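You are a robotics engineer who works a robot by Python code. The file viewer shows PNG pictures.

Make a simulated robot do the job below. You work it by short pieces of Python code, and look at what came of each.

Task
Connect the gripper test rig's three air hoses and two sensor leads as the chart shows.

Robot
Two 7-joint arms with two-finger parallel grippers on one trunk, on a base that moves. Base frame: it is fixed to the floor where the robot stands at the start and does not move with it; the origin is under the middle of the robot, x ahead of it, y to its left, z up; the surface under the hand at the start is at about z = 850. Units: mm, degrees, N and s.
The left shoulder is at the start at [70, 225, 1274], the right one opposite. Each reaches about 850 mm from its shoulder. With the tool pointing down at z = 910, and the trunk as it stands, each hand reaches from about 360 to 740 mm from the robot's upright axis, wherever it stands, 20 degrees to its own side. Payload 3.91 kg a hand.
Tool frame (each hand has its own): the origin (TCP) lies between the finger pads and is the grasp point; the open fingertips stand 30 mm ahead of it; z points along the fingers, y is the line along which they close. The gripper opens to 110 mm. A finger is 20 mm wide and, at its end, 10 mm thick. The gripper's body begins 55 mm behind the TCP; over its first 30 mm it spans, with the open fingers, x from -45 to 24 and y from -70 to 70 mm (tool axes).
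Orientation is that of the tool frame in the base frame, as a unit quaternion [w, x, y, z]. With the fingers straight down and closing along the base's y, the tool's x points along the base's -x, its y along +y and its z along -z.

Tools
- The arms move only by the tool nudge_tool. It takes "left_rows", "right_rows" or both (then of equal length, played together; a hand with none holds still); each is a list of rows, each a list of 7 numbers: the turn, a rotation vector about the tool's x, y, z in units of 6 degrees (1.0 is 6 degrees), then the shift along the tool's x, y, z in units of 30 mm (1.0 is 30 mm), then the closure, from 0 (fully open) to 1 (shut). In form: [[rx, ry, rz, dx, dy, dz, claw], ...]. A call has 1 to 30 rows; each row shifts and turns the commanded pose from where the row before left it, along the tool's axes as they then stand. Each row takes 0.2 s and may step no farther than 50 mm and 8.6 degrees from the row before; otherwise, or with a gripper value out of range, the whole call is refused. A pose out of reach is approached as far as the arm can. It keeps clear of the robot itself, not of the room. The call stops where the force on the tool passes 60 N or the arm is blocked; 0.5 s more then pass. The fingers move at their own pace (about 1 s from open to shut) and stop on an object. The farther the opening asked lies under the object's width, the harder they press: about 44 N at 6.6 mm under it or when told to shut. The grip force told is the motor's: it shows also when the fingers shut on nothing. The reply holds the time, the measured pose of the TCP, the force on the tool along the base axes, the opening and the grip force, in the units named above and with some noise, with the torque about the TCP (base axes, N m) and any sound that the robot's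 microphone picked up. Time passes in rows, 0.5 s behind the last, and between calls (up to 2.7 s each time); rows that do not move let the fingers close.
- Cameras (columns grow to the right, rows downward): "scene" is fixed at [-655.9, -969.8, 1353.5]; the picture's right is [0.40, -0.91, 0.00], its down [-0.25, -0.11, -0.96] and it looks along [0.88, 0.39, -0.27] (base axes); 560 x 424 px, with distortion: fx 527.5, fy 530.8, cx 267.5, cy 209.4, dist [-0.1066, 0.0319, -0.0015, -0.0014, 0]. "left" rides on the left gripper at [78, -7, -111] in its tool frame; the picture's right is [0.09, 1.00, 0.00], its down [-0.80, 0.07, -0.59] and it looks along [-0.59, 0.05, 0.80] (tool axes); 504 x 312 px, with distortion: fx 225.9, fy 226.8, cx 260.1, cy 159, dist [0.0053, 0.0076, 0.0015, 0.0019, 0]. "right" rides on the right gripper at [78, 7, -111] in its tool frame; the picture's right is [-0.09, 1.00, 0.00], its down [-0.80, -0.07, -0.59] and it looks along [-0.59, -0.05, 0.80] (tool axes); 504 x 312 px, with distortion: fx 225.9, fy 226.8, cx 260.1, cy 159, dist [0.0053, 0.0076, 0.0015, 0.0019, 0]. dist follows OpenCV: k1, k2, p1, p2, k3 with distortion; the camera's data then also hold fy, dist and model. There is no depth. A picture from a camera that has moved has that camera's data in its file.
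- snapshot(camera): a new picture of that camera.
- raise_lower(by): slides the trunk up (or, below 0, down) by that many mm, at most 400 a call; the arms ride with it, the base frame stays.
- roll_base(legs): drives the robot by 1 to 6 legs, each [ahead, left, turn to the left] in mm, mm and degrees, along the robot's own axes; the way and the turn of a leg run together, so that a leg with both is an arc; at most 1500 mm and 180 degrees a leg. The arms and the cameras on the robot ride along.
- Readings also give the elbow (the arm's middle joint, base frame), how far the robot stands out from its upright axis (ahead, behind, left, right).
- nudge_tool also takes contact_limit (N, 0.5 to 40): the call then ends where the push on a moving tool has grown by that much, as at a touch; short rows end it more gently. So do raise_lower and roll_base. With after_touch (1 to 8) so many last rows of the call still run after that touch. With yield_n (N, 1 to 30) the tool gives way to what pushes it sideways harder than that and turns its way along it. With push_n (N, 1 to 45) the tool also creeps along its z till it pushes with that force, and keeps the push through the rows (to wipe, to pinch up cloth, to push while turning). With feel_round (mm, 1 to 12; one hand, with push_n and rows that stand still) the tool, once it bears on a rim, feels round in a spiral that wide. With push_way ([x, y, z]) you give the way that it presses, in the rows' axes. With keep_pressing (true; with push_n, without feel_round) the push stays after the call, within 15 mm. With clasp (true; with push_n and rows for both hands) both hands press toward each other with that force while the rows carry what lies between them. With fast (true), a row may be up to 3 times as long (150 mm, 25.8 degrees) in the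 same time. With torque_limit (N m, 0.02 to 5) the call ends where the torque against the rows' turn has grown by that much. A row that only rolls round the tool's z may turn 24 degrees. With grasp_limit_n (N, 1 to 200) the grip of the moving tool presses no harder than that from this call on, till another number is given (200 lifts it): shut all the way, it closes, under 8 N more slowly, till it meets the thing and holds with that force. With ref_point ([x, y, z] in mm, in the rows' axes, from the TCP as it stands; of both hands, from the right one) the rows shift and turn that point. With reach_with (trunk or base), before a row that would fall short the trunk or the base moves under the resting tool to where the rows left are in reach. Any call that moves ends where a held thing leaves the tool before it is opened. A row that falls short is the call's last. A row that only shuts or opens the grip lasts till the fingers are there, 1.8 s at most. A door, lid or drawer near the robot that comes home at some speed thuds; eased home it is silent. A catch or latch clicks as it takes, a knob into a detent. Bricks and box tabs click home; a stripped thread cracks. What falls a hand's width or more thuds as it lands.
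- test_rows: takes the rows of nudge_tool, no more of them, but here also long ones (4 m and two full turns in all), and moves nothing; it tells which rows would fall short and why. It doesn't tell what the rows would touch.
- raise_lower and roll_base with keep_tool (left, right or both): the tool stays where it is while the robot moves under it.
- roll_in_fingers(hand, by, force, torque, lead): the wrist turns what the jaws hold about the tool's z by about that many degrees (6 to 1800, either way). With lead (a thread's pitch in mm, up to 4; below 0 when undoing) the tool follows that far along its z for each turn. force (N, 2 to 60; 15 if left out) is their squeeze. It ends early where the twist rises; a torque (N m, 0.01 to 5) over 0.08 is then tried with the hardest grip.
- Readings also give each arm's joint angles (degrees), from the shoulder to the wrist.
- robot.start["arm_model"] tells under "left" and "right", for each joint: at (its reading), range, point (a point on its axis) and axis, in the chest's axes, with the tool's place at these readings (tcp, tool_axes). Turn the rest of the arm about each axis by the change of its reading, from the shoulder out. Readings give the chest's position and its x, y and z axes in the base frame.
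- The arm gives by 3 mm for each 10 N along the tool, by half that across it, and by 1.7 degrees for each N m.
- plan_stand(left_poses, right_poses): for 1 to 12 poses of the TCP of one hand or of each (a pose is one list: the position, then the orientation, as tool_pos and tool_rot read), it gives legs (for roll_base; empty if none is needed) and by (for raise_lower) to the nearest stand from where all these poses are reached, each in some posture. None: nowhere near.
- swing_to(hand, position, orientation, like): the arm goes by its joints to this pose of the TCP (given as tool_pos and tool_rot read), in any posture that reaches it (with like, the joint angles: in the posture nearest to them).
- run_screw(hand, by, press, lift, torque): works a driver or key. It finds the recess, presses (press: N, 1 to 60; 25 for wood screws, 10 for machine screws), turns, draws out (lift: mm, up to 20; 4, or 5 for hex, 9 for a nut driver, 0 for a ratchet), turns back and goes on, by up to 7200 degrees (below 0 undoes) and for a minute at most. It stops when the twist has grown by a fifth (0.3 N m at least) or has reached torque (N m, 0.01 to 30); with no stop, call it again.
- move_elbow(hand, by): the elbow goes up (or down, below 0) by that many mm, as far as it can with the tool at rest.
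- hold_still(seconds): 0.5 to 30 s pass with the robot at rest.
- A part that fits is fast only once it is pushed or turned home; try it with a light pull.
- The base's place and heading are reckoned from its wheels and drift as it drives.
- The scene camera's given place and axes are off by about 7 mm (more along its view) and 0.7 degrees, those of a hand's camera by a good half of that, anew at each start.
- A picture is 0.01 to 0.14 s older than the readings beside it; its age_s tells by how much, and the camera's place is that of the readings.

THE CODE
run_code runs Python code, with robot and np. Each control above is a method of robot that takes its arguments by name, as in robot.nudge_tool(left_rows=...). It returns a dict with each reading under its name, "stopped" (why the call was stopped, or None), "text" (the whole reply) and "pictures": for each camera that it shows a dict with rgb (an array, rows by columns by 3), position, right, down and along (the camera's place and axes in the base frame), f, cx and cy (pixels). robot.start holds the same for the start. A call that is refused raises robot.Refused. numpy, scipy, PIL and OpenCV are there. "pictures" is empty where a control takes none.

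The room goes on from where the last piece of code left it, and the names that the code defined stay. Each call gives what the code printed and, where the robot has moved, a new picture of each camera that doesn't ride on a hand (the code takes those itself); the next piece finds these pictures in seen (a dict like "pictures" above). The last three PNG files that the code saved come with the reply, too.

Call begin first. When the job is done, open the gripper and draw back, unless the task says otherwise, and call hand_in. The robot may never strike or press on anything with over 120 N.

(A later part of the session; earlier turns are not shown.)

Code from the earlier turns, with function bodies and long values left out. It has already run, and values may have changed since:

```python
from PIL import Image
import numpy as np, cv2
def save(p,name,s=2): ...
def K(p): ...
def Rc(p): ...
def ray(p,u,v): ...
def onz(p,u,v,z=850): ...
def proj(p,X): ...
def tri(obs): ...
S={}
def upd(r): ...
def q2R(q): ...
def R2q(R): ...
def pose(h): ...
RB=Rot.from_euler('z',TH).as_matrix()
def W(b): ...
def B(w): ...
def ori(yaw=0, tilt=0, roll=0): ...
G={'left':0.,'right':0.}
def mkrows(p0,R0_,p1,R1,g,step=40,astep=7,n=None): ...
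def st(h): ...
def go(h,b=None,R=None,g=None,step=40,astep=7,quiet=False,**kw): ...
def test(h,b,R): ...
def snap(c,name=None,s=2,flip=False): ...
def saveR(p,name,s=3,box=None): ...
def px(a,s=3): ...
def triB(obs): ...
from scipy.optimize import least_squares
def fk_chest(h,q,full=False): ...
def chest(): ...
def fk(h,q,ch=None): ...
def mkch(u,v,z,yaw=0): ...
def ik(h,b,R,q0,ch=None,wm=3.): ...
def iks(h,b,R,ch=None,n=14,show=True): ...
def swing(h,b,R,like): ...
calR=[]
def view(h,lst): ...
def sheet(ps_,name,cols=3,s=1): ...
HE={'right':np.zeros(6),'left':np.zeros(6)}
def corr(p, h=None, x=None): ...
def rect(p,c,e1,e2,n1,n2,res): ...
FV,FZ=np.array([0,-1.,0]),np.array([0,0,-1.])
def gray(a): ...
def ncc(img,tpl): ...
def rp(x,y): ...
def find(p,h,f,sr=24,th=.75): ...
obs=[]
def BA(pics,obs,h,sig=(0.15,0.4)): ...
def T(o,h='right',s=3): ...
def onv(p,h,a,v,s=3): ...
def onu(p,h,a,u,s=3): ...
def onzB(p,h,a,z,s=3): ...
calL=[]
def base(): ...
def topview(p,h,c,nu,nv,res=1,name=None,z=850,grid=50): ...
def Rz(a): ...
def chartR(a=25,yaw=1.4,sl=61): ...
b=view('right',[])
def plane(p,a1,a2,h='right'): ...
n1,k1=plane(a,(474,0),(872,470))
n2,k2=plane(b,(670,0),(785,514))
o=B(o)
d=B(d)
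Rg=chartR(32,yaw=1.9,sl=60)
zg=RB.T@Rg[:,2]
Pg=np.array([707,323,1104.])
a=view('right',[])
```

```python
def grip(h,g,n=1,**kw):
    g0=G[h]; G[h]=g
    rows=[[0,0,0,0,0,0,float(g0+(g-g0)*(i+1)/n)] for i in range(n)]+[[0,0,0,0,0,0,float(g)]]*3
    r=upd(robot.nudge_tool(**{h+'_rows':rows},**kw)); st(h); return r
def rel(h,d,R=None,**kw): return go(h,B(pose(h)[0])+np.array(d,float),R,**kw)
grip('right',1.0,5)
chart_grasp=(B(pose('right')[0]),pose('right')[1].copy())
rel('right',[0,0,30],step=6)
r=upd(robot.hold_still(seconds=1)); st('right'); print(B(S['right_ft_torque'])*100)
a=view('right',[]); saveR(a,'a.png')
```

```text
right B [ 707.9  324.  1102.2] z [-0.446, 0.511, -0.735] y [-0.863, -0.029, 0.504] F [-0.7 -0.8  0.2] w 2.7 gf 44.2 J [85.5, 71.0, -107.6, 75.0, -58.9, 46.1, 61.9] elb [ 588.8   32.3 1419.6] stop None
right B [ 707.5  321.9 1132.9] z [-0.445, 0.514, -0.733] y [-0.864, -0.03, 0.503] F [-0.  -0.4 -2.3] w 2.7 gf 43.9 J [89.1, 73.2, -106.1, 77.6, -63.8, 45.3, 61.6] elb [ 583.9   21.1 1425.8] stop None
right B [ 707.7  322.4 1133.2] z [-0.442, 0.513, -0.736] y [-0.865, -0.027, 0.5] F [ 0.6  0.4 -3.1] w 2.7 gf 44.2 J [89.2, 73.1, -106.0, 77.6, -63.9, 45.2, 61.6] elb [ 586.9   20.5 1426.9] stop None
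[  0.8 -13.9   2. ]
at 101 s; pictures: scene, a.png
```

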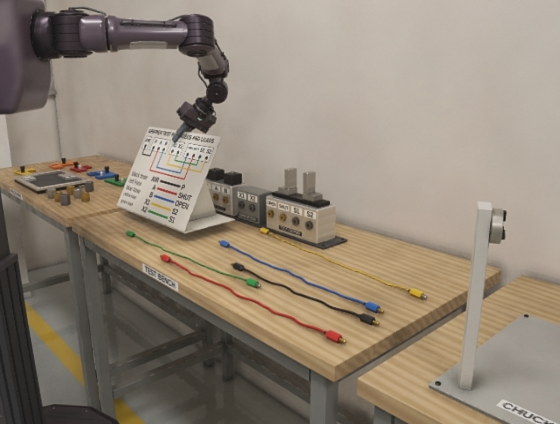

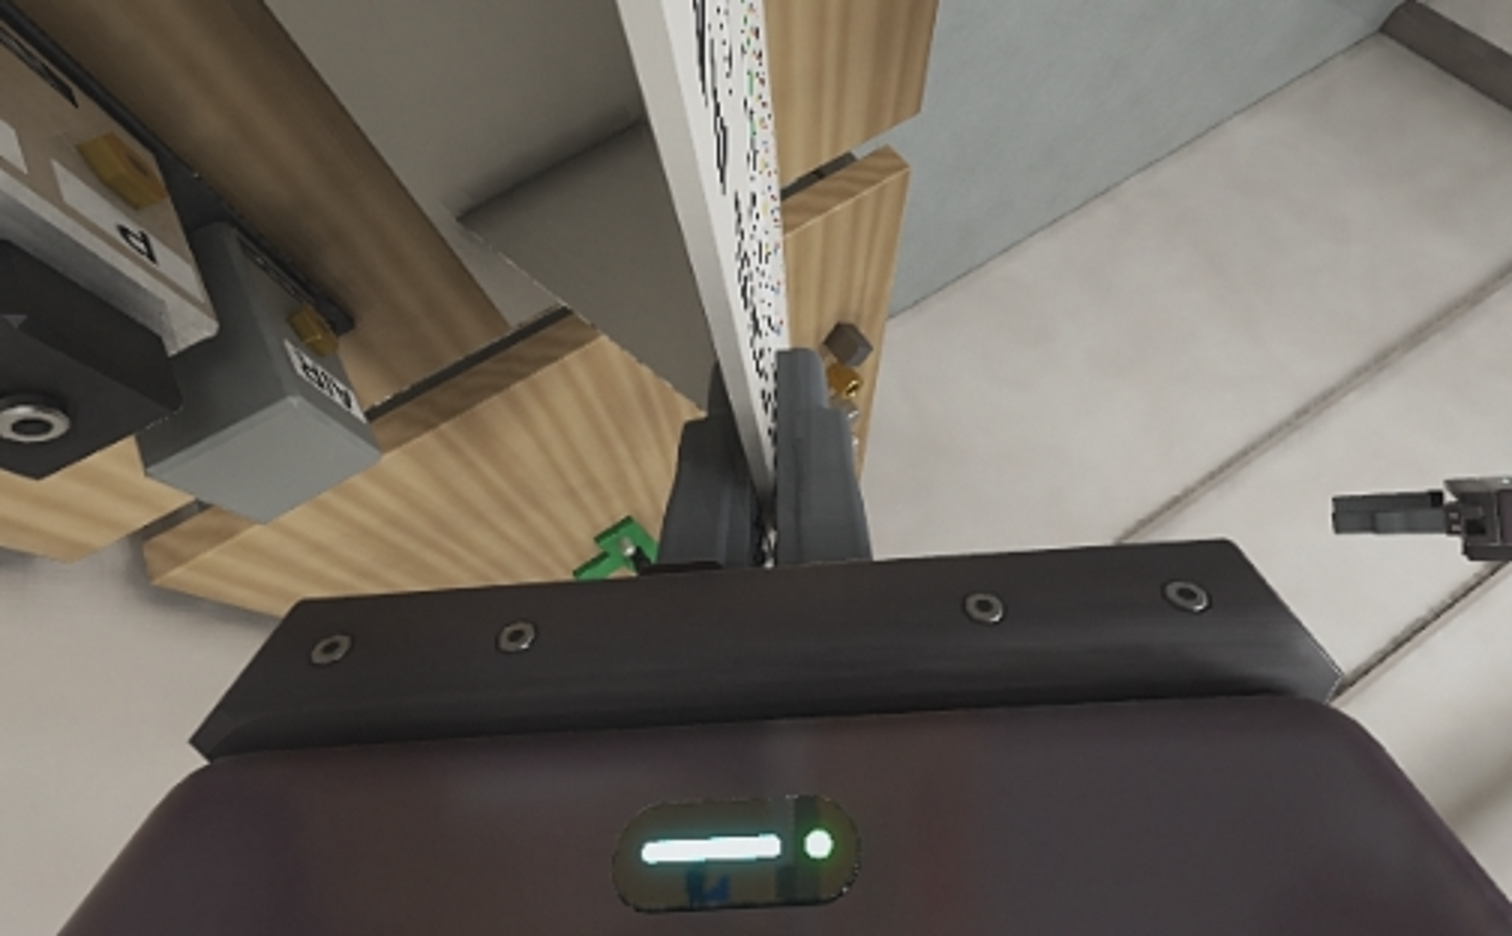

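```python
def RzW(a): return Rz(a)
def testseq(h,seq):
    p,R=pose(h); rows=[]
    for b,Rn in seq:
        rows+=mkrows(p,R,W(b),Rn,G[h],step=60,astep=15); p,R=W(b),Rn
    print(len(rows),robot.test_rows(**{h+'_rows':rows})['text'])
print(S['trunk travel left (down, up)'])
Rc0=chart_grasp[1]
testseq('right',[([680,360,1200],Rz(-8)@Rc0),([650,450,1270],Rz(-25)@Rc0),([634,650,1270],Rz(-46)@Rc0)])
```

```text
[-927.0, 13.0]
8 every row is in reach
at 101 s; pictures: scene
```

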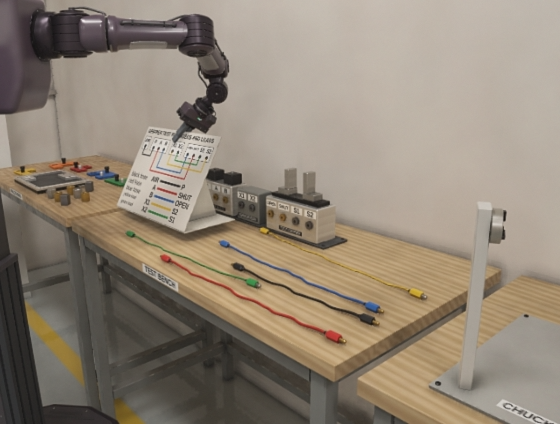

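```python
for b_,y in [([680,360,1200],-8),([650,450,1270],-25),([634,650,1265],-46)]:
    r=go('right',b_,Rz(y)@Rc0,step=15,astep=3)
    if r['stopped']: break
a=view('right',[]); saveR(a,'a.png',2)
```

```text
right B [ 680.3  360.6 1200.7] z [-0.375, 0.573, -0.729] y [-0.855, 0.089, 0.51] F [ 0.4  0.1 -3. ] w 2.7 gf 43.9 J [91.9, 79.3, -96.9, 92.8, -62.6, 38.0, 81.8] elb [ 571.7   -9.  1435.4] stop None
right B [ 650.1  451.7 1268. ] z [-0.187, 0.647, -0.739] y [-0.796, 0.342, 0.5] F [-1.  -0.4 -2.9] w 2.7 gf 44.0 J [95.6, 75.5, -90.5, 105.8, -55.5, 21.9, 116.4] elb [ 581.6   11.9 1443.5] stop None
right B [ 632.4  650.  1264.9] z [0.055, 0.676, -0.735] y [-0.624, 0.598, 0.503] F [-0.1 -1.2 -1.6] w 2.7 gf 43.6 J [94.8, 42.1, -92.2, 88.4, -48.6, -1.9, 145.0] elb [ 609.6  178.4 1454.1] stop None
at 110 s; pictures: scene, a.png
```

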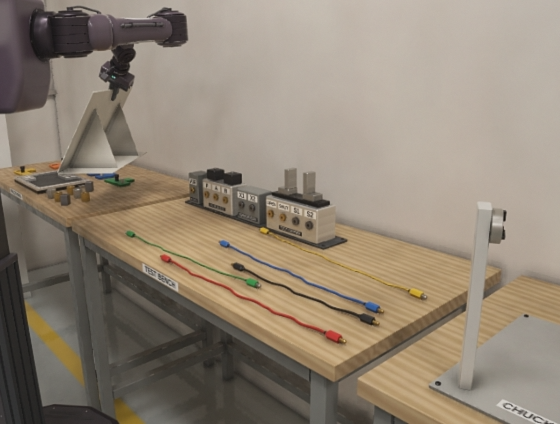

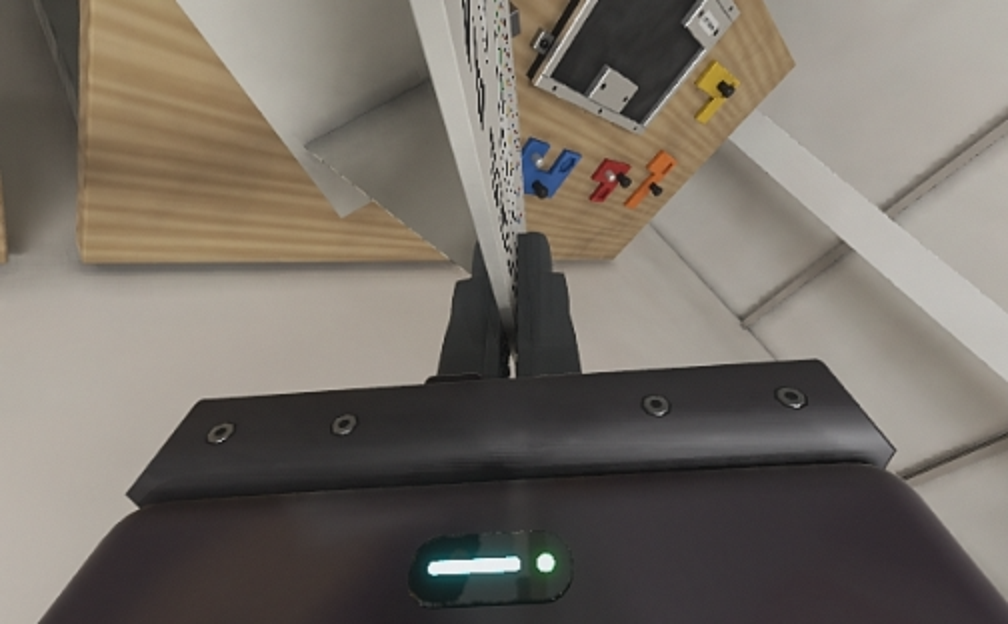

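```python
def bpose():
    x,y,hd=S['robot x, y, heading']; return B([x,y,0])[:2],hd+24.5
def drive(u=None,v=None,hd=None,**kw):
    p,h0=bpose(); legs=[]
    if u is not None:
        d=Rz(-h0)[:2,:2]@(np.array([u,v])-p); legs.append([float(d[0]),float(d[1]),0])
    if hd is not None: legs.append([0,0,float(hd-h0)])
    r=upd(robot.roll_base(legs=legs,**kw)); base()
    if r['stopped']: print(r['text'])
    return r
r=drive(105,490,23); st('right')
if not r['stopped']: drive(108,720,0); st('right'); st('left')
a=view('right',[]); saveR(a,'a.png',2)
```

```text
base [101.9 495.2] hd 22.8 chest z 1434.7 None
right B [ 747.3  653.1 1265.2] z [0.319, 0.599, -0.735] y [-0.337, 0.796, 0.503] F [-0.2  0.  -3.1] w 2.7 gf 44.2 J [94.9, 41.9, -92.2, 88.4, -48.7, -2.4, 145.4] elb [ 541.8  229.7 1455.1] stop None
base [104.5 722.9] hd 0.0 chest z 1434.7 None
right B [ 764.8  617.5 1265. ] z [0.528, 0.426, -0.735] y [0.001, 0.865, 0.502] F [ 0.3  0.1 -2.5] w 2.7 gf 43.9 J [94.8, 41.9, -92.2, 88.4, -48.7, -2.4, 145.4] elb [ 408.8  309.2 1454.2] stop None
left B [ 566.5 1110.  1292.2] z [0.819, -0.001, -0.574] y [0.001, 1.0, 0.001] F [-0.1 -0.8 -1. ] w 109.9 gf 0.0 J [125.3, 114.8, -112.6, 135.4, -53.6, -21.2, 101.9] elb [  91.4 1224.4 1365.1] stop None
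at 117 s; pictures: scene, a.png
```

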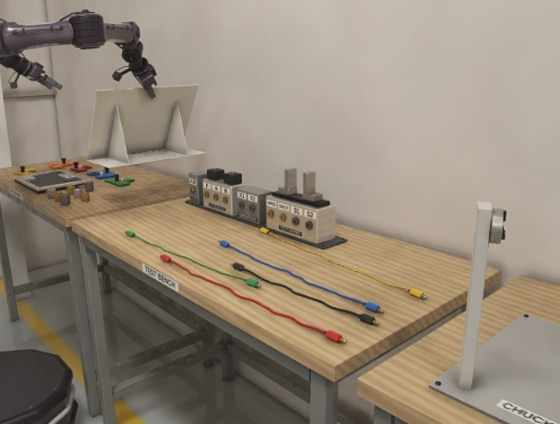

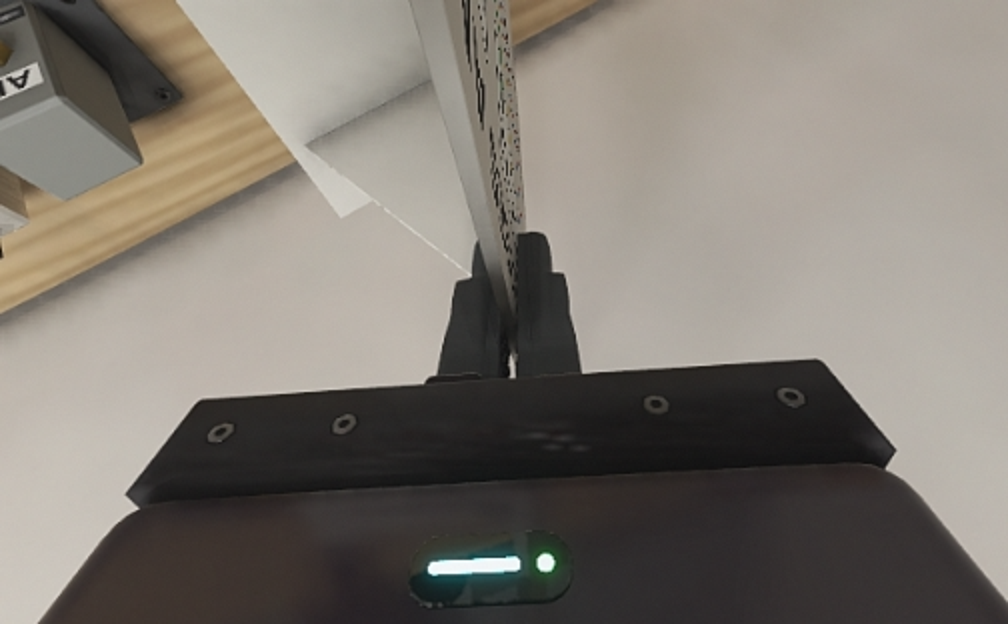

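```python
Rpark=Rz(-91.9)@Rc0
go('right',[790,620,1170],Rpark,step=15,astep=3)
test('left',[500,900,1130],ori(-30,22))
go('left',[500,900,1130],ori(-30,22))
a=view('left',calL); saveR(a,'a.png')
topview(a,'left',(700,750),750,800,1,'b.png');
```

```text
right B [ 789.5  622.  1169.9] z [0.526, 0.424, -0.737] y [0.001, 0.866, 0.5] F [ 1.3  0.4 -2.8] w 2.7 gf 43.7 J [84.7, 36.7, -95.3, 78.3, -38.0, -3.5, 137.7] elb [ 424.1  333.4 1412.9] stop None
every row is in reach
left B [ 501.1  897.3 1129.7] z [0.326, -0.186, -0.927] y [0.497, 0.868, 0.0] F [-0.8  0.4  0. ] w 109.9 gf 0.0 J [107.4, 63.6, -123.6, 134.9, -53.3, -20.5, 123.9] elb [ 319.3 1208.8 1468.5] stop None
at 122 s; pictures: scene, a.png, b.png
```

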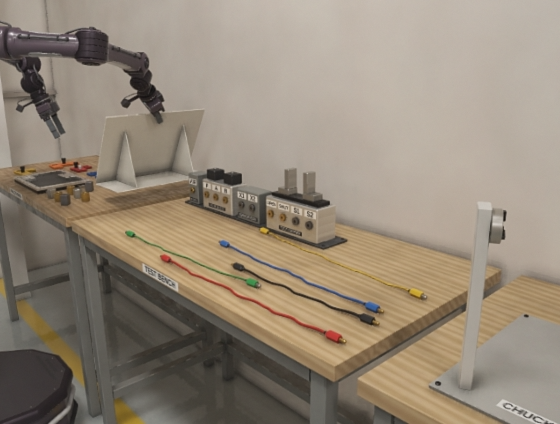

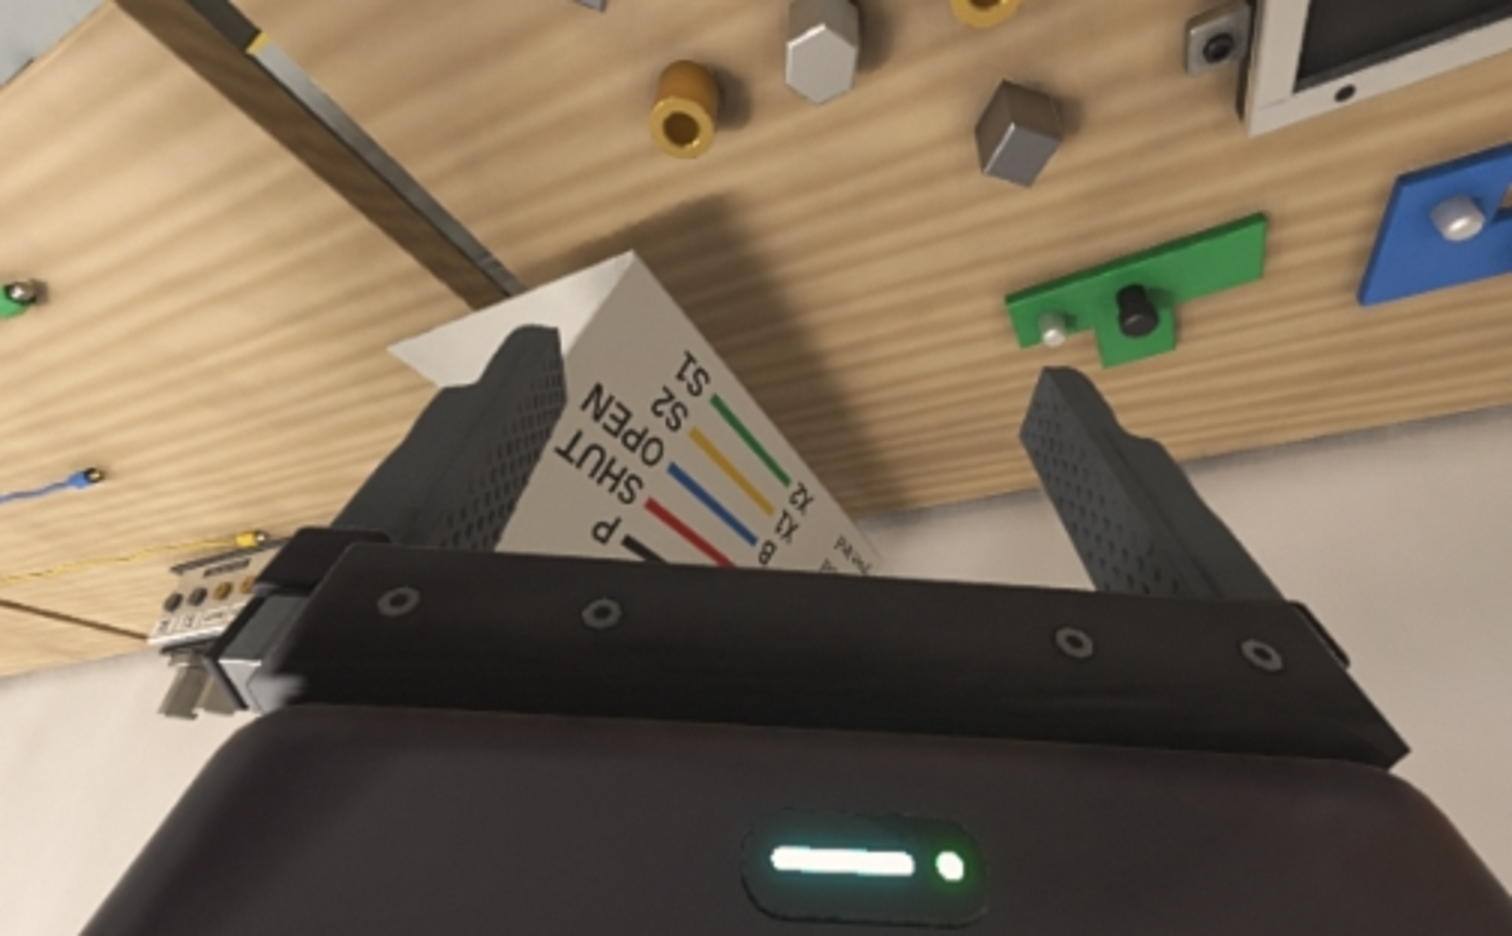

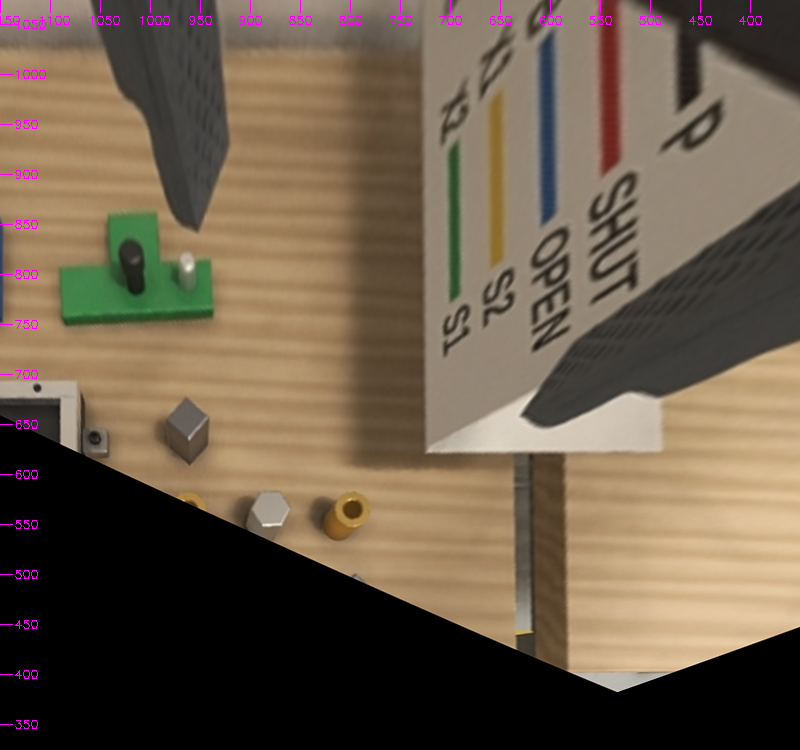

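```python
go('right',[778,605,1122],Rpark,step=10)
r=go('right',[778,605,1096],Rpark,step=2,contact_limit=3.5)
r=upd(robot.hold_still(seconds=1)); st('right'); print(B(S['right_ft_torque'])*100)
a=view('left',[]); saveR(a,'a.png',2)
```

```text
right B [ 777.6  603.8 1123.7] z [0.521, 0.431, -0.737] y [-0.002, 0.864, 0.503] F [-0.7  0.8 -1.8] w 2.7 gf 44.2 J [81.4, 39.1, -97.9, 79.3, -32.8, -3.3, 135.4] elb [ 417.   322.9 1393.4] stop None
STOP time: 127.0
left_tool_pos: [828.1, 608.6, 1129.7]
left_tool_rot: [0.171, 0.446, 0.874, -0.086]
left_force: [0.0, -0.6, -0.4]
left_ft_torque: [0.02, 0.0, 0.0]
left_grip_width: 109.9
left_finger_force: 0.0
left_joint angles: [107.0, 63.4, -123.8, 134.6, -52.8, -20.8, 123.6]
left_elbow: [794.0, 963.8, 1469.3]
right_tool_pos: [959.4, 228.5, 1101.8]
right_tool_rot: [0.313, 0.267, 0.892, 0.188]
right_force: [-1.7, 0.7, -0.6]
right_ft_torque: [-0.46, -0.07, -0.15]
right_grip_width: 2.7
right_finger_force: 43.8
right_joint angles: [78.4, 38.0, -98.3, 77.4, -29.8, -4.2, 133.9]
right_elbow: [514.1, 124.0, 1385.8]
right joints allow a turn about the tool's z of: [130.0, -330.0]
trunk travel left (down, up): [-932.0, 8.0]
robot x, y, heading: [394.9, 614.4, -24.5]
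stands out: [698.0, 265.0, 558.0, 466.0]
chest position: [401.8, 611.5, 1436.7]
chest axes: [[0.908, -0.4189, -0.0047], [0.4189, 0.908, -0.0002], [0.0043, -0.0017, 1.0]]
stopped in row 13 (right hand): the force on the tool changed by as much as was asked; the commanded pose now lies on the row's line, as far along as the tool got
right B [ 778.3  605.8 1101.8] z [0.53, 0.426, -0.733] y [-0.0, 0.865, 0.502] F [-1.8 -0.1 -0.6] w 2.7 gf 43.8 J [78.4, 38.0, -98.3, 77.4, -29.8, -4.2, 133.9] elb [ 416.4  326.  1385.8] stop stopped in row 13 (right hand): the force on the tool changed by as much as was asked; the commanded pose now lies on the row's line, as far along as the tool got
right B [ 778.1  605.8 1101.9] z [0.528, 0.427, -0.734] y [0.002, 0.864, 0.504] F [ 0.6 -0.7 -3.9] w 2.7 gf 43.8 J [78.4, 38.0, -98.3, 77.4, -29.8, -4.2, 134.0] elb [ 416.4  326.  1385.8] stop None
[-20.7  -2.8  -1. ]
at 129 s; pictures: scene, a.png
```

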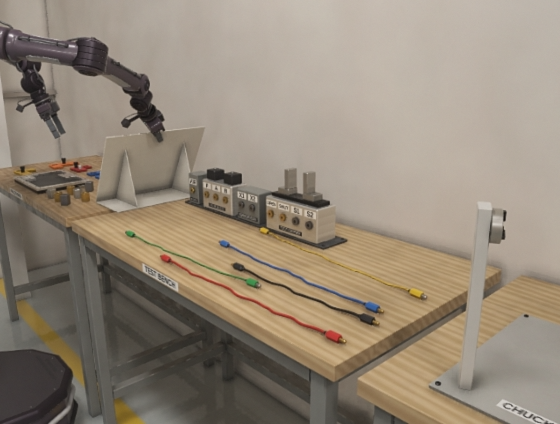

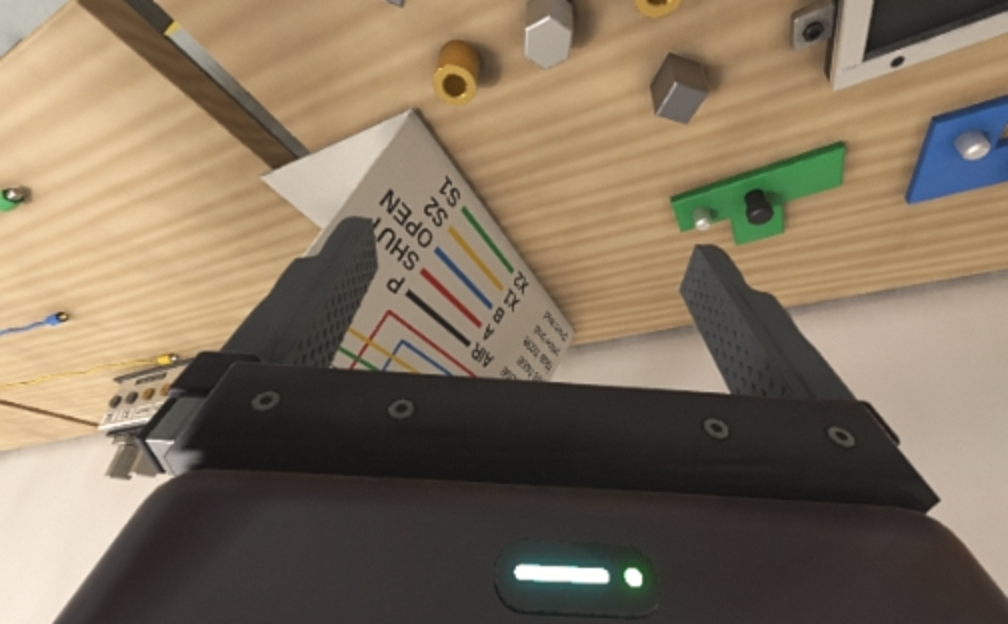

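```python
def tool(h,d=(0,0,0),r=(0,0,0),n=1,g=None,hold=0,quiet=False,**kw):
    if g is not None: G[h]=g
    rows=[[float(x) for x in list(np.array(r)/n/6)+list(np.array(d)/n/30)+[G[h]]]]*n+[[0,0,0,0,0,0,G[h]]]*hold
    res=upd(robot.nudge_tool(**{h+'_rows':rows},**kw))
    if not quiet: st(h)
    return res
def shift(h,db,n=1,**kw): return tool(h,pose(h)[1].T@W(db),n=n,**kw)
shift('right',[0,0,-1],hold=3)
park_pose=(B(pose('right')[0]),pose('right')[1].copy())
grip('right',0.65,6)
tool('right',[0,0,-70],n=7)
a=view('right',[]); saveR(a,'a.png',2); park_view=a
```

```text
right B [ 778.5  606.2 1101.7] z [0.529, 0.427, -0.733] y [0.001, 0.863, 0.504] F [ 0.3 -0.3  0.6] w 2.7 gf 43.9 J [78.3, 37.9, -98.3, 77.1, -29.8, -4.2, 133.8] elb [ 419.4  325.5 1383.3] stop None
right B [ 778.2  606.2 1101.9] z [0.531, 0.429, -0.731] y [0.001, 0.862, 0.507] F [ 0.7  0.1 -0.2] w 38.7 gf 0.1 J [78.2, 38.0, -98.0, 77.3, -29.6, -4.2, 133.8] elb [ 414.1  329.5 1383.6] stop None
right B [ 742.1  573.8 1152.9] z [0.531, 0.429, -0.731] y [0.001, 0.862, 0.507] F [-1.1 -0.8 -0.3] w 38.7 gf 0.1 J [81.7, 49.3, -95.0, 91.3, -35.4, -5.9, 135.8] elb [ 381.7  280.2 1403.8] stop None
at 136 s; pictures: scene, a.png
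```

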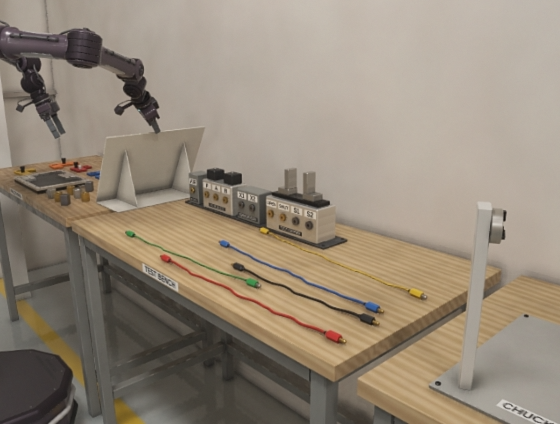

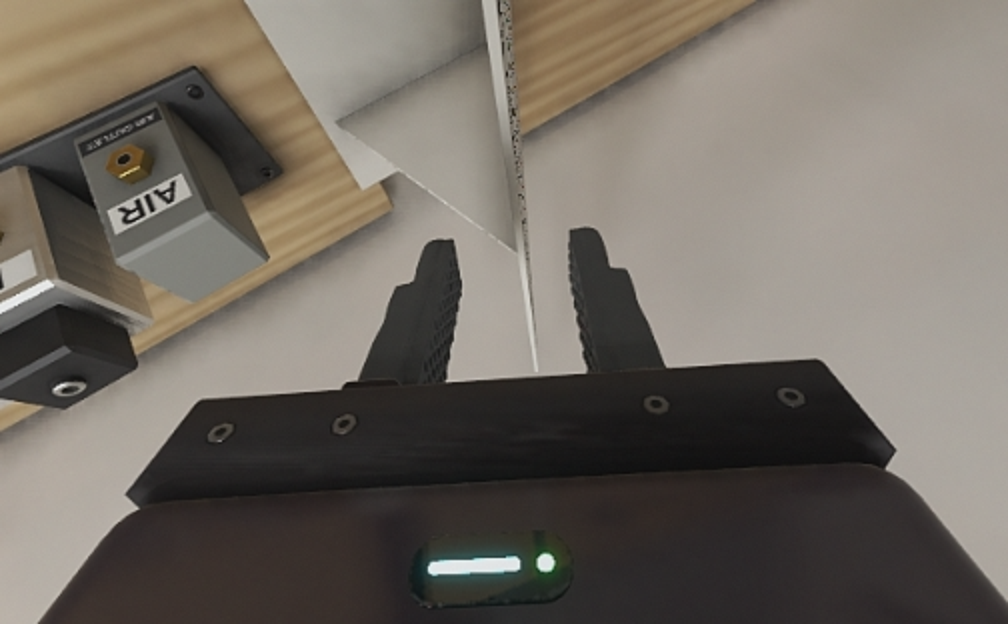

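```python
go('left',[520,1020,1350],ori(0,60))
go('right',[650,420,1180],ori(0,30))
drive(110,400,0); st('right'); st('left')
upd(robot.raise_lower(by=-110)); st('right'); st('left')
surv=[]
for b_,y,t,ro in [([700,150,1020],0,30,0),([720,260,990],0,30,0),([700,380,980],0,38,0),([700,330,1030],35,25,0),([700,200,1000],35,30,0),([730,270,1060],0,15,0)]:
    go('right',b_,ori(y,t,ro),g=0.0); view('right',surv)
sheet(surv,'sheet.png')
```

```text
left B [ 509.7  944.7 1212.9] z [0.574, -0.162, -0.803] y [0.322, 0.946, 0.04] F [ 0.7 -0.2 -0.5] w 109.9 gf 0.0 J [12.5, 66.9, -5.2, 144.5, -83.3, -30.4, 120.4] elb [ 224.2 1220.4 1322.1] stop None
right B [ 649.6  421.1 1179.8] z [0.494, 0.001, -0.869] y [-0.0, 1.0, 0.0] F [ 0.3  0.  -0.3] w 38.7 gf 0.0 J [95.7, 67.5, -100.8, 109.9, -61.0, -19.3, 128.0] elb [ 305.   227.3 1444.5] stop None
base [112.2 396.2] hd 0.0 chest z 1435.9 None
right B [ 653.6   97.6 1180. ] z [0.495, 0.0, -0.869] y [0.002, 1.0, 0.001] F [-0.7  0.1 -0.6] w 38.7 gf 0.1 J [95.7, 67.5, -100.8, 110.1, -61.1, -19.3, 128.2] elb [ 311.4  -92.3 1445.3] stop None
left B [ 513.1  620.4 1214.3] z [0.574, -0.159, -0.804] y [0.319, 0.947, 0.041] F [-0.1  0.7  0.3] w 109.9 gf 0.0 J [12.1, 66.6, -5.1, 144.5, -83.3, -30.6, 120.2] elb [ 226.5  899.5 1321.6] stop None
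right B [ 653.5   98.8 1071.5] z [0.495, -0.002, -0.869] y [0.002, 1.0, -0.001] F [ 0.2  0.7 -0.6] w 38.7 gf 0.1 J [95.3, 67.5, -100.4, 110.0, -61.2, -19.4, 128.1] elb [ 312.6  -94.8 1333. ] stop None
left B [ 512.   621.9 1103.5] z [0.574, -0.159, -0.804] y [0.319, 0.947, 0.041] F [0.6 0.4 0.1] w 109.9 gf 0.1 J [12.3, 66.6, -5.3, 144.5, -83.3, -30.8, 120.2] elb [ 227.9  898.1 1212. ] stop None
right B [ 698.9  150.6 1019.8] z [0.496, 0.002, -0.868] y [0.001, 1.0, 0.003] F [-0.3 -0.3  2.1] w 110.0 gf 0.0 J [88.5, 53.3, -101.4, 98.4, -54.8, -23.0, 129.4] elb [ 371.5  -57.2 1317.1] stop None
right B [718.1 258.  988.4] z [0.502, -0.004, -0.865] y [0.001, 1.0, -0.003] F [-0.1  1.8  0.2] w 110.0 gf 0.1 J [84.7, 34.3, -101.2, 89.0, -56.3, -28.2, 138.7] elb [ 435.7   19.6 1295.9] stop None
right B [701.3 378.9 980.8] z [0.616, 0.007, -0.788] y [-0.009, 1.0, 0.002] F [-0.1 -0.7  0. ] w 110.0 gf 0.0 J [81.1, 17.9, -101.4, 86.3, -56.5, -42.1, 149.2] elb [ 463.7   99.2 1277.9] stop None
right B [ 699.5  329.6 1028.8] z [0.344, 0.241, -0.908] y [-0.571, 0.821, 0.001] F [0.4 0.2 0.8] w 110.0 gf 0.1 J [92.7, 31.1, -103.3, 89.5, -55.0, -7.5, 112.3] elb [ 445.6   34.4 1334.5] stop None
right B [ 700.   201.3 1000.8] z [0.411, 0.289, -0.865] y [-0.572, 0.82, 0.003] F [-1.4  0.5  0.2] w 110.0 gf 0.0 J [89.7, 51.7, -107.3, 94.3, -42.4, -5.0, 95.6] elb [ 380.6  -49.7 1318.1] stop None
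right B [ 729.6  268.8 1060. ] z [0.261, -0.004, -0.965] y [-0.004, 1.0, -0.005] F [-0.3 -0.6  0. ] w 110.0 gf 0.1 J [95.0, 24.6, -100.0, 74.1, -73.8, -5.2, 139.0] elb [ 457.9   65.2 1350.3] stop None
at 160 s; pictures: scene, sheet.png
```

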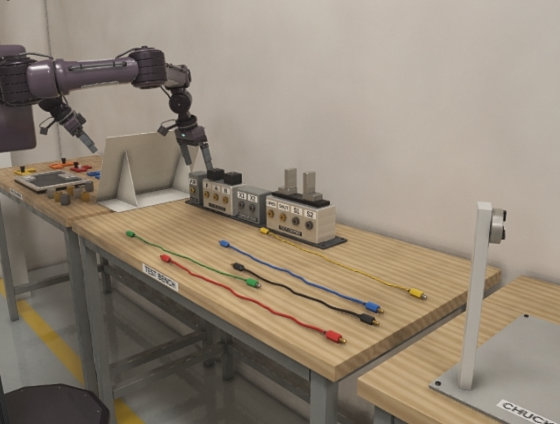

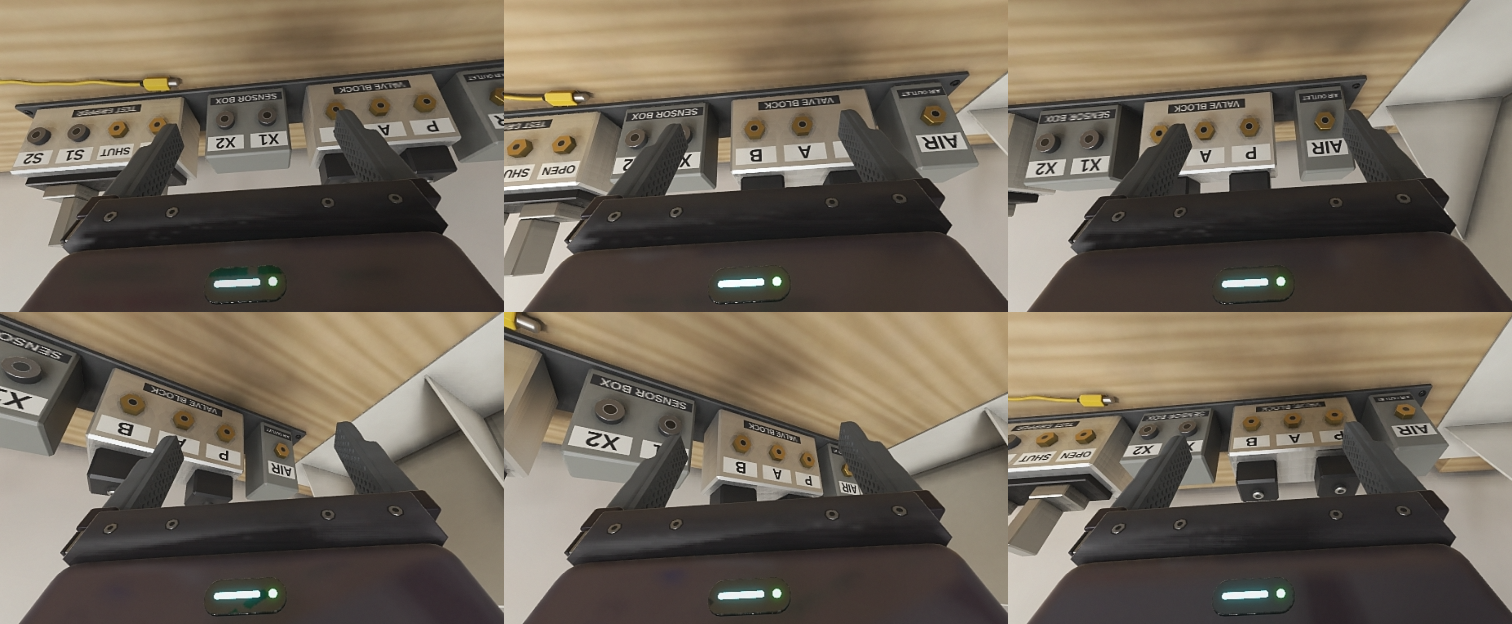

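```python
_go=go
class Halt(Exception): pass
def go(h,b=None,R=None,g=None,tol=4,**kw):
    r=_go(h,b,R,g,**kw)
    if r['stopped'] and 'contact_limit' not in kw: raise Halt('stopped')
    if not r['stopped'] and b is not None:
        e=np.linalg.norm(B(pose(h)[0])-np.array(b))
        if e>tol: print(r['text'][-400:]); raise Halt('short by %.1f'%e)
    return r
ims=[rect(corr(p,'right'),[825,280,910],FV,FZ,900,220,0.5) for p in surv]
Image.fromarray(np.vstack(ims)).save('sheet.png')
```

```text
at 160 s; pictures: sheet.png
```

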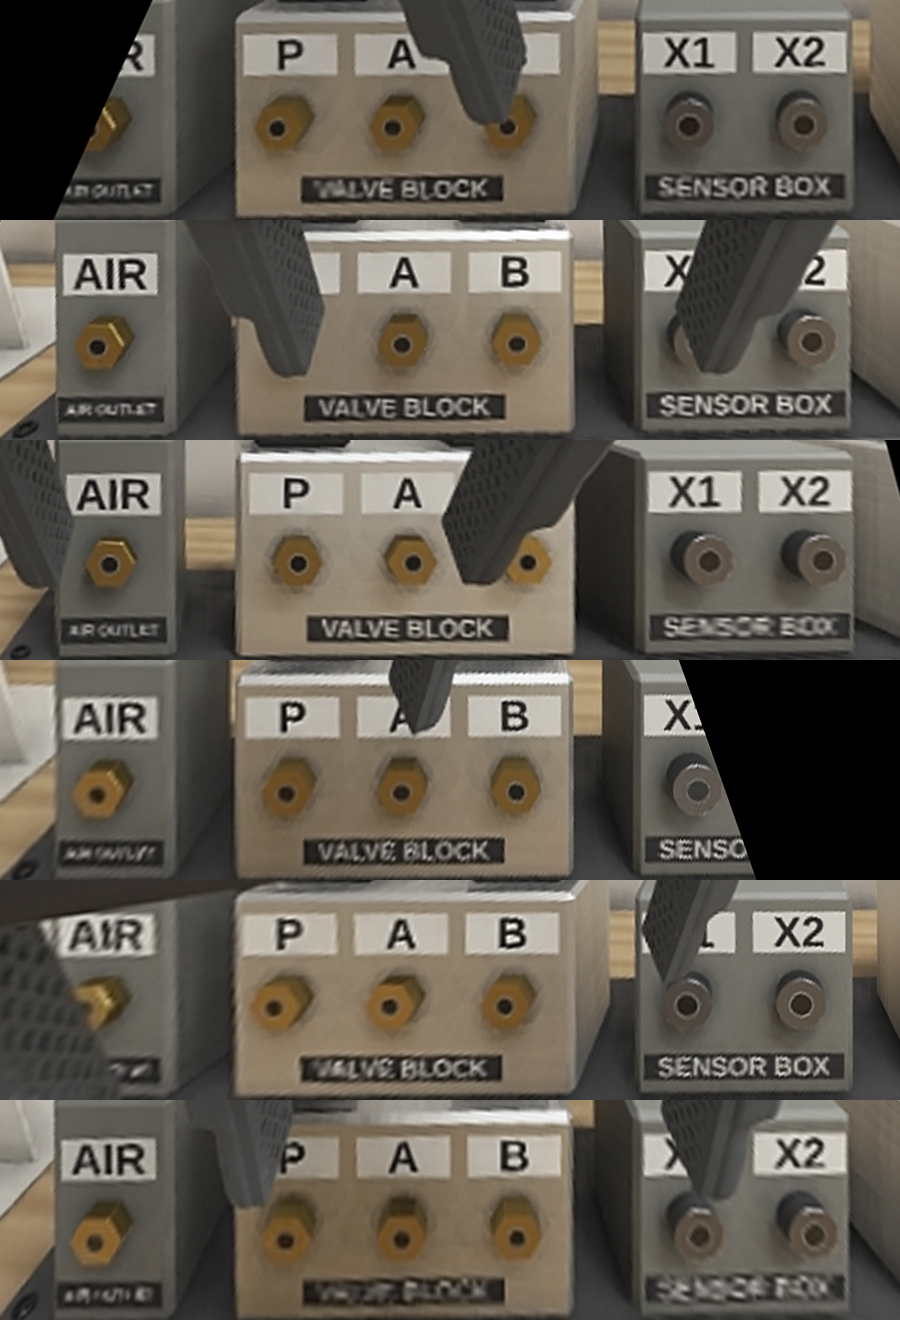

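```python
def rp2(x,y): return np.array([825,280-(x-449.5)*.5,910-(y%220-109.5)*.5])
FE2={}
for n,i,(x,y),(w,h_) in [('AIR',1,(111,274),(104,56)),('P',2,(297,493),(104,56)),('A',1,(403,273),(104,56)),('B',1,(514,272),(104,56)),('VALVE',1,(350,407),(100,40)),('BLOCK',1,(460,407),(100,40)),('OUT',2,(114,630),(104,36)),('X1',0,(689,53),(104,56)),('X2',0,(799,52),(104,56)),('SENS',0,(692,188),(100,40)),('BOX',0,(802,187),(90,40))]:
    c=rp2(x,y); FE2['l'+n]=dict(X=c,tpl=gray(rect(corr(surv[i],'right'),c,FV,FZ,w,h_,.5)))
obs2=[]
for i,p in enumerate(surv):
    for n,f in FE2.items():
        uv=find(p,'right',f,sr=14,th=.8)
        if uv is not None: obs2.append((i,n,uv))
HP2={'AIR':[(97,347),(110,565),(97,795),(95,1243)],'P':[(277,128),(298,564),(286,793),(273,1008),(286,1241)],'A':[(392,128),(402,345),(413,564),(401,793),(389,1006),(402,1239)],'B':[(517,344),(528,563),(516,792),(505,1005),(517,1239)],'X1':[(689,126),(709,561),(699,790),(687,1004),(700,1237)],'X2':[(803,124),(812,342),(822,561),(801,1004),(815,1236)]}
for n,l in HP2.items():
    for x,y in l: obs2.append((y//220,'h'+n,proj(corr(surv[y//220],'right'),W(rp2(x,y)))[0]))
cnt={n:sum(o[1]==n for o in obs2) for n in {o[1] for o in obs2}}; print(cnt)
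obs2=[o for o in obs2 if cnt[o[1]]>1]
# joint fit with the first set (points of the two sets kept apart, the base moved in between)
allp=calR[:10]+surv; allo=obs+[(i+10,n+'_',uv) for i,n,uv in obs2]
he,PT2=BA(allp,allo,'right')
for n,X in PT2.items(): print(n,X)
```

```text
{'lBLOCK': 6, 'hP': 5, 'hX2': 5, 'lA': 3, 'lX1': 2, 'lSENS': 5, 'lX2': 4, 'lBOX': 4, 'lOUT': 4, 'hAIR': 4, 'hB': 5, 'lAIR': 5, 'lP': 4, 'hA': 6, 'lVALVE': 5, 'hX1': 5, 'lB': 4}
rms px 0.1435820541429464 HE [0.19, 0.54, -0.14, 2.08, -0.75, -2.52] sd [0.13, 0.17, 0.16, 0.84, 0.95, 1.14]
[[-0.06, 0.17, -0.0, 0.01, 0.07, -0.21], [-0.06, -0.14, 0.03, -0.05, 0.09, 0.09], [0.13, -0.12, -0.03, -0.44, -0.19, -0.06], [0.13, 0.13, 0.03, 0.24, -0.15, -0.04], [-0.02, -0.0, 0.02, -0.08, 0.04, 0.07], [0.04, -0.05, 0.11, 0.05, -0.09, 0.18], [-0.07, -0.12, 0.01, -0.26, 0.17, -0.26], [-0.14, 0.03, -0.01, -0.0, 0.14, -0.13], [-0.05, 0.07, 0.0, -0.01, 0.09, -0.07], [0.03, 0.04, -0.14, 0.56, -0.08, 0.74], [0.0, 0.0, -0.02, 0.02, -0.03, 0.1], [0.12, -0.02, 0.01, 0.1, -0.21, 0.03], [0.01, 0.08, -0.0, -0.06, -0.05, 0.42], [-0.04, 0.01, -0.02, 0.06, 0.2, -0.34], [0.03, 0.01, 0.0, 0.05, -0.06, 0.05], [0.0, -0.05, -0.0, -0.09, 0.04, -0.24]]
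hAIR_ [813.3 447.5 907. ]
hA_ [814.1 302.7 907.6]
hB_ [814.4 247.7 907.9]
hOPEN [817.6   5.9 907.3]
hP_ [813.8 357.6 907.4]
hS1 [ 816.8 -104.2  908.3]
hS2 [ 816.4 -159.3  908.7]
hSHUT [816.7 -49.4 908.1]
hX1 [817.2 150.4 907.3]
hX1_ [814.7 160.4 908.6]
hX2 [816.5  95.3 908. ]
hX2_ [815.4 105.7 908.4]
lAIR_ [821.4 447.3 938. ]
lA_ [822.2 303.4 938.1]
lBLOCK_ [822.4 275.1 871.7]
lBOX [825.4  94.2 871.2]
lBOX_ [822.8 104.5 872.4]
lB_ [822.5 248.3 938.5]
lGRIP [ 824.3 -108.2  872.4]
lOPEN [825.1   6.1 938.5]
lOUT_ [821.7 447.5 870.9]
lP_ [821.8 357.2 938.5]
lS1 [ 824.5 -104.1  939.2]
lS2 [ 824.1 -158.8  939.5]
lSENS [825.8 147.9 870.7]
lSENS_ [823.  159.2 871.8]
lSHUT [824.7 -49.  938.9]
lTEST [824.7 -45.6 871.6]
lVALVE_ [822.  329.5 871.9]
lX1 [825.4 150.8 938. ]
lX1_ [822.7 160.6 939. ]
lX2 [825.3  95.9 938.2]
lX2_ [823.  106.  939.3]
at 160 s; pictures: none, as the robot has not moved
```

```python
HE['right']=he
# rig frame: hole mouths at ru=0, rz=0
A1=np.array([[1,PT2[k][1]] for k in PT2 if k[0]=='h' and k[-1]!='_']); Y1=np.array([PT2[k][[0,2]] for k in PT2 if k[0]=='h' and k[-1]!='_']); f1=np.linalg.lstsq(A1,Y1,rcond=None)[0]
A2=np.array([[1,PT2[k][1]] for k in PT2 if k[0]=='h' and k[-1]=='_']); Y2=np.array([PT2[k][[0,2]] for k in PT2 if k[0]=='h' and k[-1]=='_']); f2=np.linalg.lstsq(A2,Y2,rcond=None)[0]
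print(np.round(f1,4).tolist(),np.round(f2,4).tolist())
dv2=np.mean([PT2[k+'_'][1]-PT2[k][1] for k in('hX1','hX2','lX1','lX2')])
RIG={}
for k,X in PT2.items():
    f=f2 if k[-1]=='_' else f1; uz=X[[0,2]]-np.array([1,X[1]])@f; v=X[1]-(dv2 if k[-1]=='_' else 0)
    if k[-1]=='_' and k[:-1] in RIG and k[0]=='h': continue
    RIG[k.rstrip('_')]=np.array([uz[0],v,uz[1]])
TPL={}
for k,(i,sz) in {'lS2':(3,(104,56)),'lS1':(3,(104,56)),'lSHUT':(3,(104,56)),'lOPEN':(4,(100,56)),'lTEST':(3,(96,40)),'lGRIP':(3,(96,40)),'lAIR_':(11,(104,56)),'lP_':(12,(104,56)),'lA_':(11,(104,56)),'lB_':(11,(104,56)),'lVALVE_':(11,(100,40)),'lBLOCK_':(11,(100,40)),'lOUT_':(12,(104,36)),'lX1_':(10,(104,56)),'lX2_':(10,(104,56)),'lSENS_':(10,(100,40)),'lBOX_':(10,(90,40))}.items():
    uv=[o[2] for o in allo if o[0]==i and o[1]==k][0]; q=corr(allp[i],'right'); o,d=ray(q,*uv); o=B(o); d=B(d); c=o+d*(PT2[k][0]-o[0])/d[0]
    TPL[k.rstrip('_')]=gray(rect(q,c,FV,FZ,*sz,.5))
for k in RIG:
    if k[0]=='h': RIG[k][[0,2]]=0
print({k:v.round(1).tolist() for k,v in RIG.items()})
OFF=np.array([f2[0,0]+f2[1,0]*dv2,dv2,f2[0,1]+f2[1,1]*200,-np.degrees(f2[1,0])])
def rig2B(X,off=None):
    off=OFF if off is None else off
    return (Rz(off[3])@np.atleast_2d(X).T).T+off[:3]
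def locate(p,h,sr=24,th=.8,near=None,show=True):
    global OFF
    q=corr(p,h); P0=OFF.copy(); cur=OFF.copy()
    for it,s_ in enumerate((sr,8)):
        ob=[]
        for k,t in TPL.items():
            X=rig2B(RIG[k],cur)[0]; uv=proj(q,W(X))[0]
            if not(5<uv[0]<499 and 5<uv[1]<200) or np.linalg.norm(W(X)-q['position'])>(near or 520): continue
            uv=find(p,h,dict(X=X,tpl=t),s_,th)
            if uv is not None: ob.append((k,uv))
        if len(ob)<2: print('locate: too few',ob); return None
        Xr=np.array([RIG[k] for k,_ in ob]); U=np.array([u for _,u in ob]); c=Xr.mean(0)
        def f(x): return np.r_[((proj(q,rig2B(Xr,x)@RB.T)-U)/.25).ravel(),(rig2B(c,x)[0]-rig2B(c,P0)[0])/np.array([10,10,3]),(x[3]-P0[3])/.7]
        s=least_squares(f,cur,loss='soft_l1'); cur=s.x
    OFF=cur
    if show: print('rig',np.round(OFF,2).tolist(),[k for k,_ in ob],'rms',round(float(np.sqrt(np.mean(s.fun[:-4]**2))*.25),2))
    return OFF
def hole(n): return rig2B(RIG['h'+n])[0]
for p in surv: locate(p,'right'); print(hole('A'))
```

```text
[[816.8722, 907.9094], [0.0015, -0.0039]] [[815.8716, 909.0593], [-0.0058, -0.0046]]
{'hAIR': [0.0, 437.4, 0.0], 'hA': [0.0, 292.6, 0.0], 'hB': [0.0, 237.6, 0.0], 'hOPEN': [0.0, 5.9, 0.0], 'hP': [0.0, 347.6, 0.0], 'hS1': [0.0, -104.2, 0.0], 'hS2': [0.0, -159.3, 0.0], 'hSHUT': [0.0, -49.4, 0.0], 'hX1': [0.0, 150.4, 0.0], 'hX2': [0.0, 95.3, 0.0], 'lAIR': [8.1, 437.3, 31.0], 'lA': [8.1, 293.3, 30.5], 'lBLOCK': [8.1, 265.0, -36.1], 'lBOX': [7.6, 94.5, -36.2], 'lB': [8.1, 238.3, 30.6], 'lGRIP': [7.5, -108.2, -35.9], 'lOPEN': [8.2, 6.1, 30.6], 'lOUT': [8.4, 437.4, -36.1], 'lP': [8.0, 347.1, 31.1], 'lS1': [7.7, -104.1, 30.8], 'lS2': [7.5, -158.8, 30.9], 'lSENS': [8.1, 149.1, -36.6], 'lSHUT': [7.9, -49.0, 30.8], 'lTEST': [7.9, -45.6, -36.5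], 'lVALVE': [8.1, 319.5, -35.6], 'lX1': [7.8, 150.5, 30.7], 'lX2': [7.8, 96.0, 30.7]}
rig [816.28, 9.61, 908.57, 0.59] ['lS2', 'lS1', 'lSHUT', 'lTEST', 'lGRIP', 'lP', 'lVALVE', 'lBLOCK', 'lX1', 'lX2', 'lSENS', 'lBOX'] rms 0.21
[813.3 302.2 908.6]
rig [816.69, 9.62, 908.74, 0.51] ['lOPEN', 'lTEST', 'lAIR', 'lA', 'lB', 'lVALVE', 'lBLOCK', 'lOUT', 'lSENS', 'lBOX'] rms 0.37
[814.1 302.2 908.7]
rig [815.72, 9.61, 908.55, 0.62] ['lAIR', 'lP', 'lVALVE', 'lBLOCK', 'lOUT', 'lX1', 'lX2', 'lSENS', 'lBOX'] rms 0.23
[812.6 302.2 908.5]
rig [817.35, 9.82, 906.79, 0.55] ['lAIR', 'lP', 'lB', 'lVALVE', 'lBLOCK', 'lOUT', 'lSENS'] rms 0.12
[814.5 302.4 906.8]
rig [817.39, 9.85, 907.84, 0.61] ['lAIR', 'lP', 'lA', 'lB', 'lVALVE', 'lBLOCK', 'lX2', 'lSENS', 'lBOX'] rms 0.14
[814.3 302.5 907.8]
rig [816.78, 9.87, 908.05, 0.56] ['lSHUT', 'lOPEN', 'lTEST', 'lAIR', 'lA', 'lB', 'lOUT', 'lX2'] rms 0.22
[813.9 302.5 908. ]
at 160 s; pictures: none, as the robot has not moved
```

```python
go('right',[680,240,1100],ori(0,25))
drive(112,130,0); st('left'); st('right')
for b_,R in [([400,560,1050],ori(0,20)),([520,420,1050],ori(-30,35)),([600,300,1000],ori(-70,35)),([600,200,880],ori(-90,20)),([787,200,927],ori(0,20))]:
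    print(b_); iks('left',b_,R,n=10)
```

```text
right B [ 680.6  240.9 1099.5] z [0.423, 0.009, -0.906] y [0.001, 1.0, 0.011] F [ 0.6 -0.5 -0.3] w 110.0 gf 0.0 J [97.8, 40.5, -96.9, 100.2, -73.6, -15.9, 148.3] elb [ 413.6   -4.2 1358. ] stop None
base [106.3 127.6] hd -0.2 chest z 1326.4 None
left B [ 511.4  352.3 1102.8] z [0.574, -0.163, -0.803] y [0.323, 0.946, 0.038] F [-0.5  0.1  0.3] w 109.9 gf 0.1 J [11.4, 66.8, -4.9, 144.5, -82.7, -30.9, 119.8] elb [ 223.2  631.6 1213.2] stop None
right B [ 677.5  -30.9 1098.4] z [0.421, 0.005, -0.907] y [0.002, 1.0, 0.006] F [-0.  -0.1  0.8] w 110.0 gf 0.0 J [97.8, 40.4, -97.0, 100.3, -73.9, -15.9, 148.4] elb [ 414.4 -277.4 1358. ] stop None
[400, 560, 1050]
   left [131.6   5.9 118.  137.6  53.7  -5.9 134. ] margin 6 elbow [ 410.   404.  1515.8]
   left [ 60.3 124.7 -79.6 137.9 -48.7  -4.7 104.3] margin 6 elbow [  50.4  614.9 1406. ]
   left [-61.7  51.3  68.4 135.4 -83.  -14.5  97. ] margin 1 elbow [  34.   602.7 1237.5]
[520, 420, 1050]
   left [-32.4  68.1  28.5 132.  -61.8 -15.6  81.7] margin 12 elbow [ 142.8  638.4 1229.7]
   left [ 40.4  99.8 -59.  133.7 -36.2  -8.9  90.3] margin 10 elbow [ 169.1  655.  1358.4]
   left [132.9  -1.2 141.5 132.5  56.5 -13.9 124.4] margin 5 elbow [ 412.6  361.7 1518.6]
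[600, 300, 1000]
   left [ 66.8  63.2 -81.5 105.4 -50.6   5.   58.3] margin 33 elbow [ 324.5  614.4 1268.2]
   left [114.9 -15.9 147.  102.8  67.5  -4.4 121.9] margin 0 elbow [ 452.7  283.1 1433.6]
[600, 200, 880]
   left [ 68.7  31.9 -96.   81.7 -55.2  -1.7  46.2] margin 29 elbow [ 428.6  496.7 1227.7]
   left [   8.8  -18.3   -1.5   86.8   22.5  -95.3 -107.8] margin 5 elbow [ 244.2  260.9 1048.1]
[787, 200, 927]
   left [ 52.8   4.2 -38.5  44.6 -49.5 -59.8  77.9] margin 27 elbow [ 429.9  364.4 1156.8]
   left [ 46.9   1.8 -29.   48.9 -38.9 -67.5  62.7] margin 25 elbow [ 412.4  354.6 1133.6]
at 163 s; pictures: scene
```

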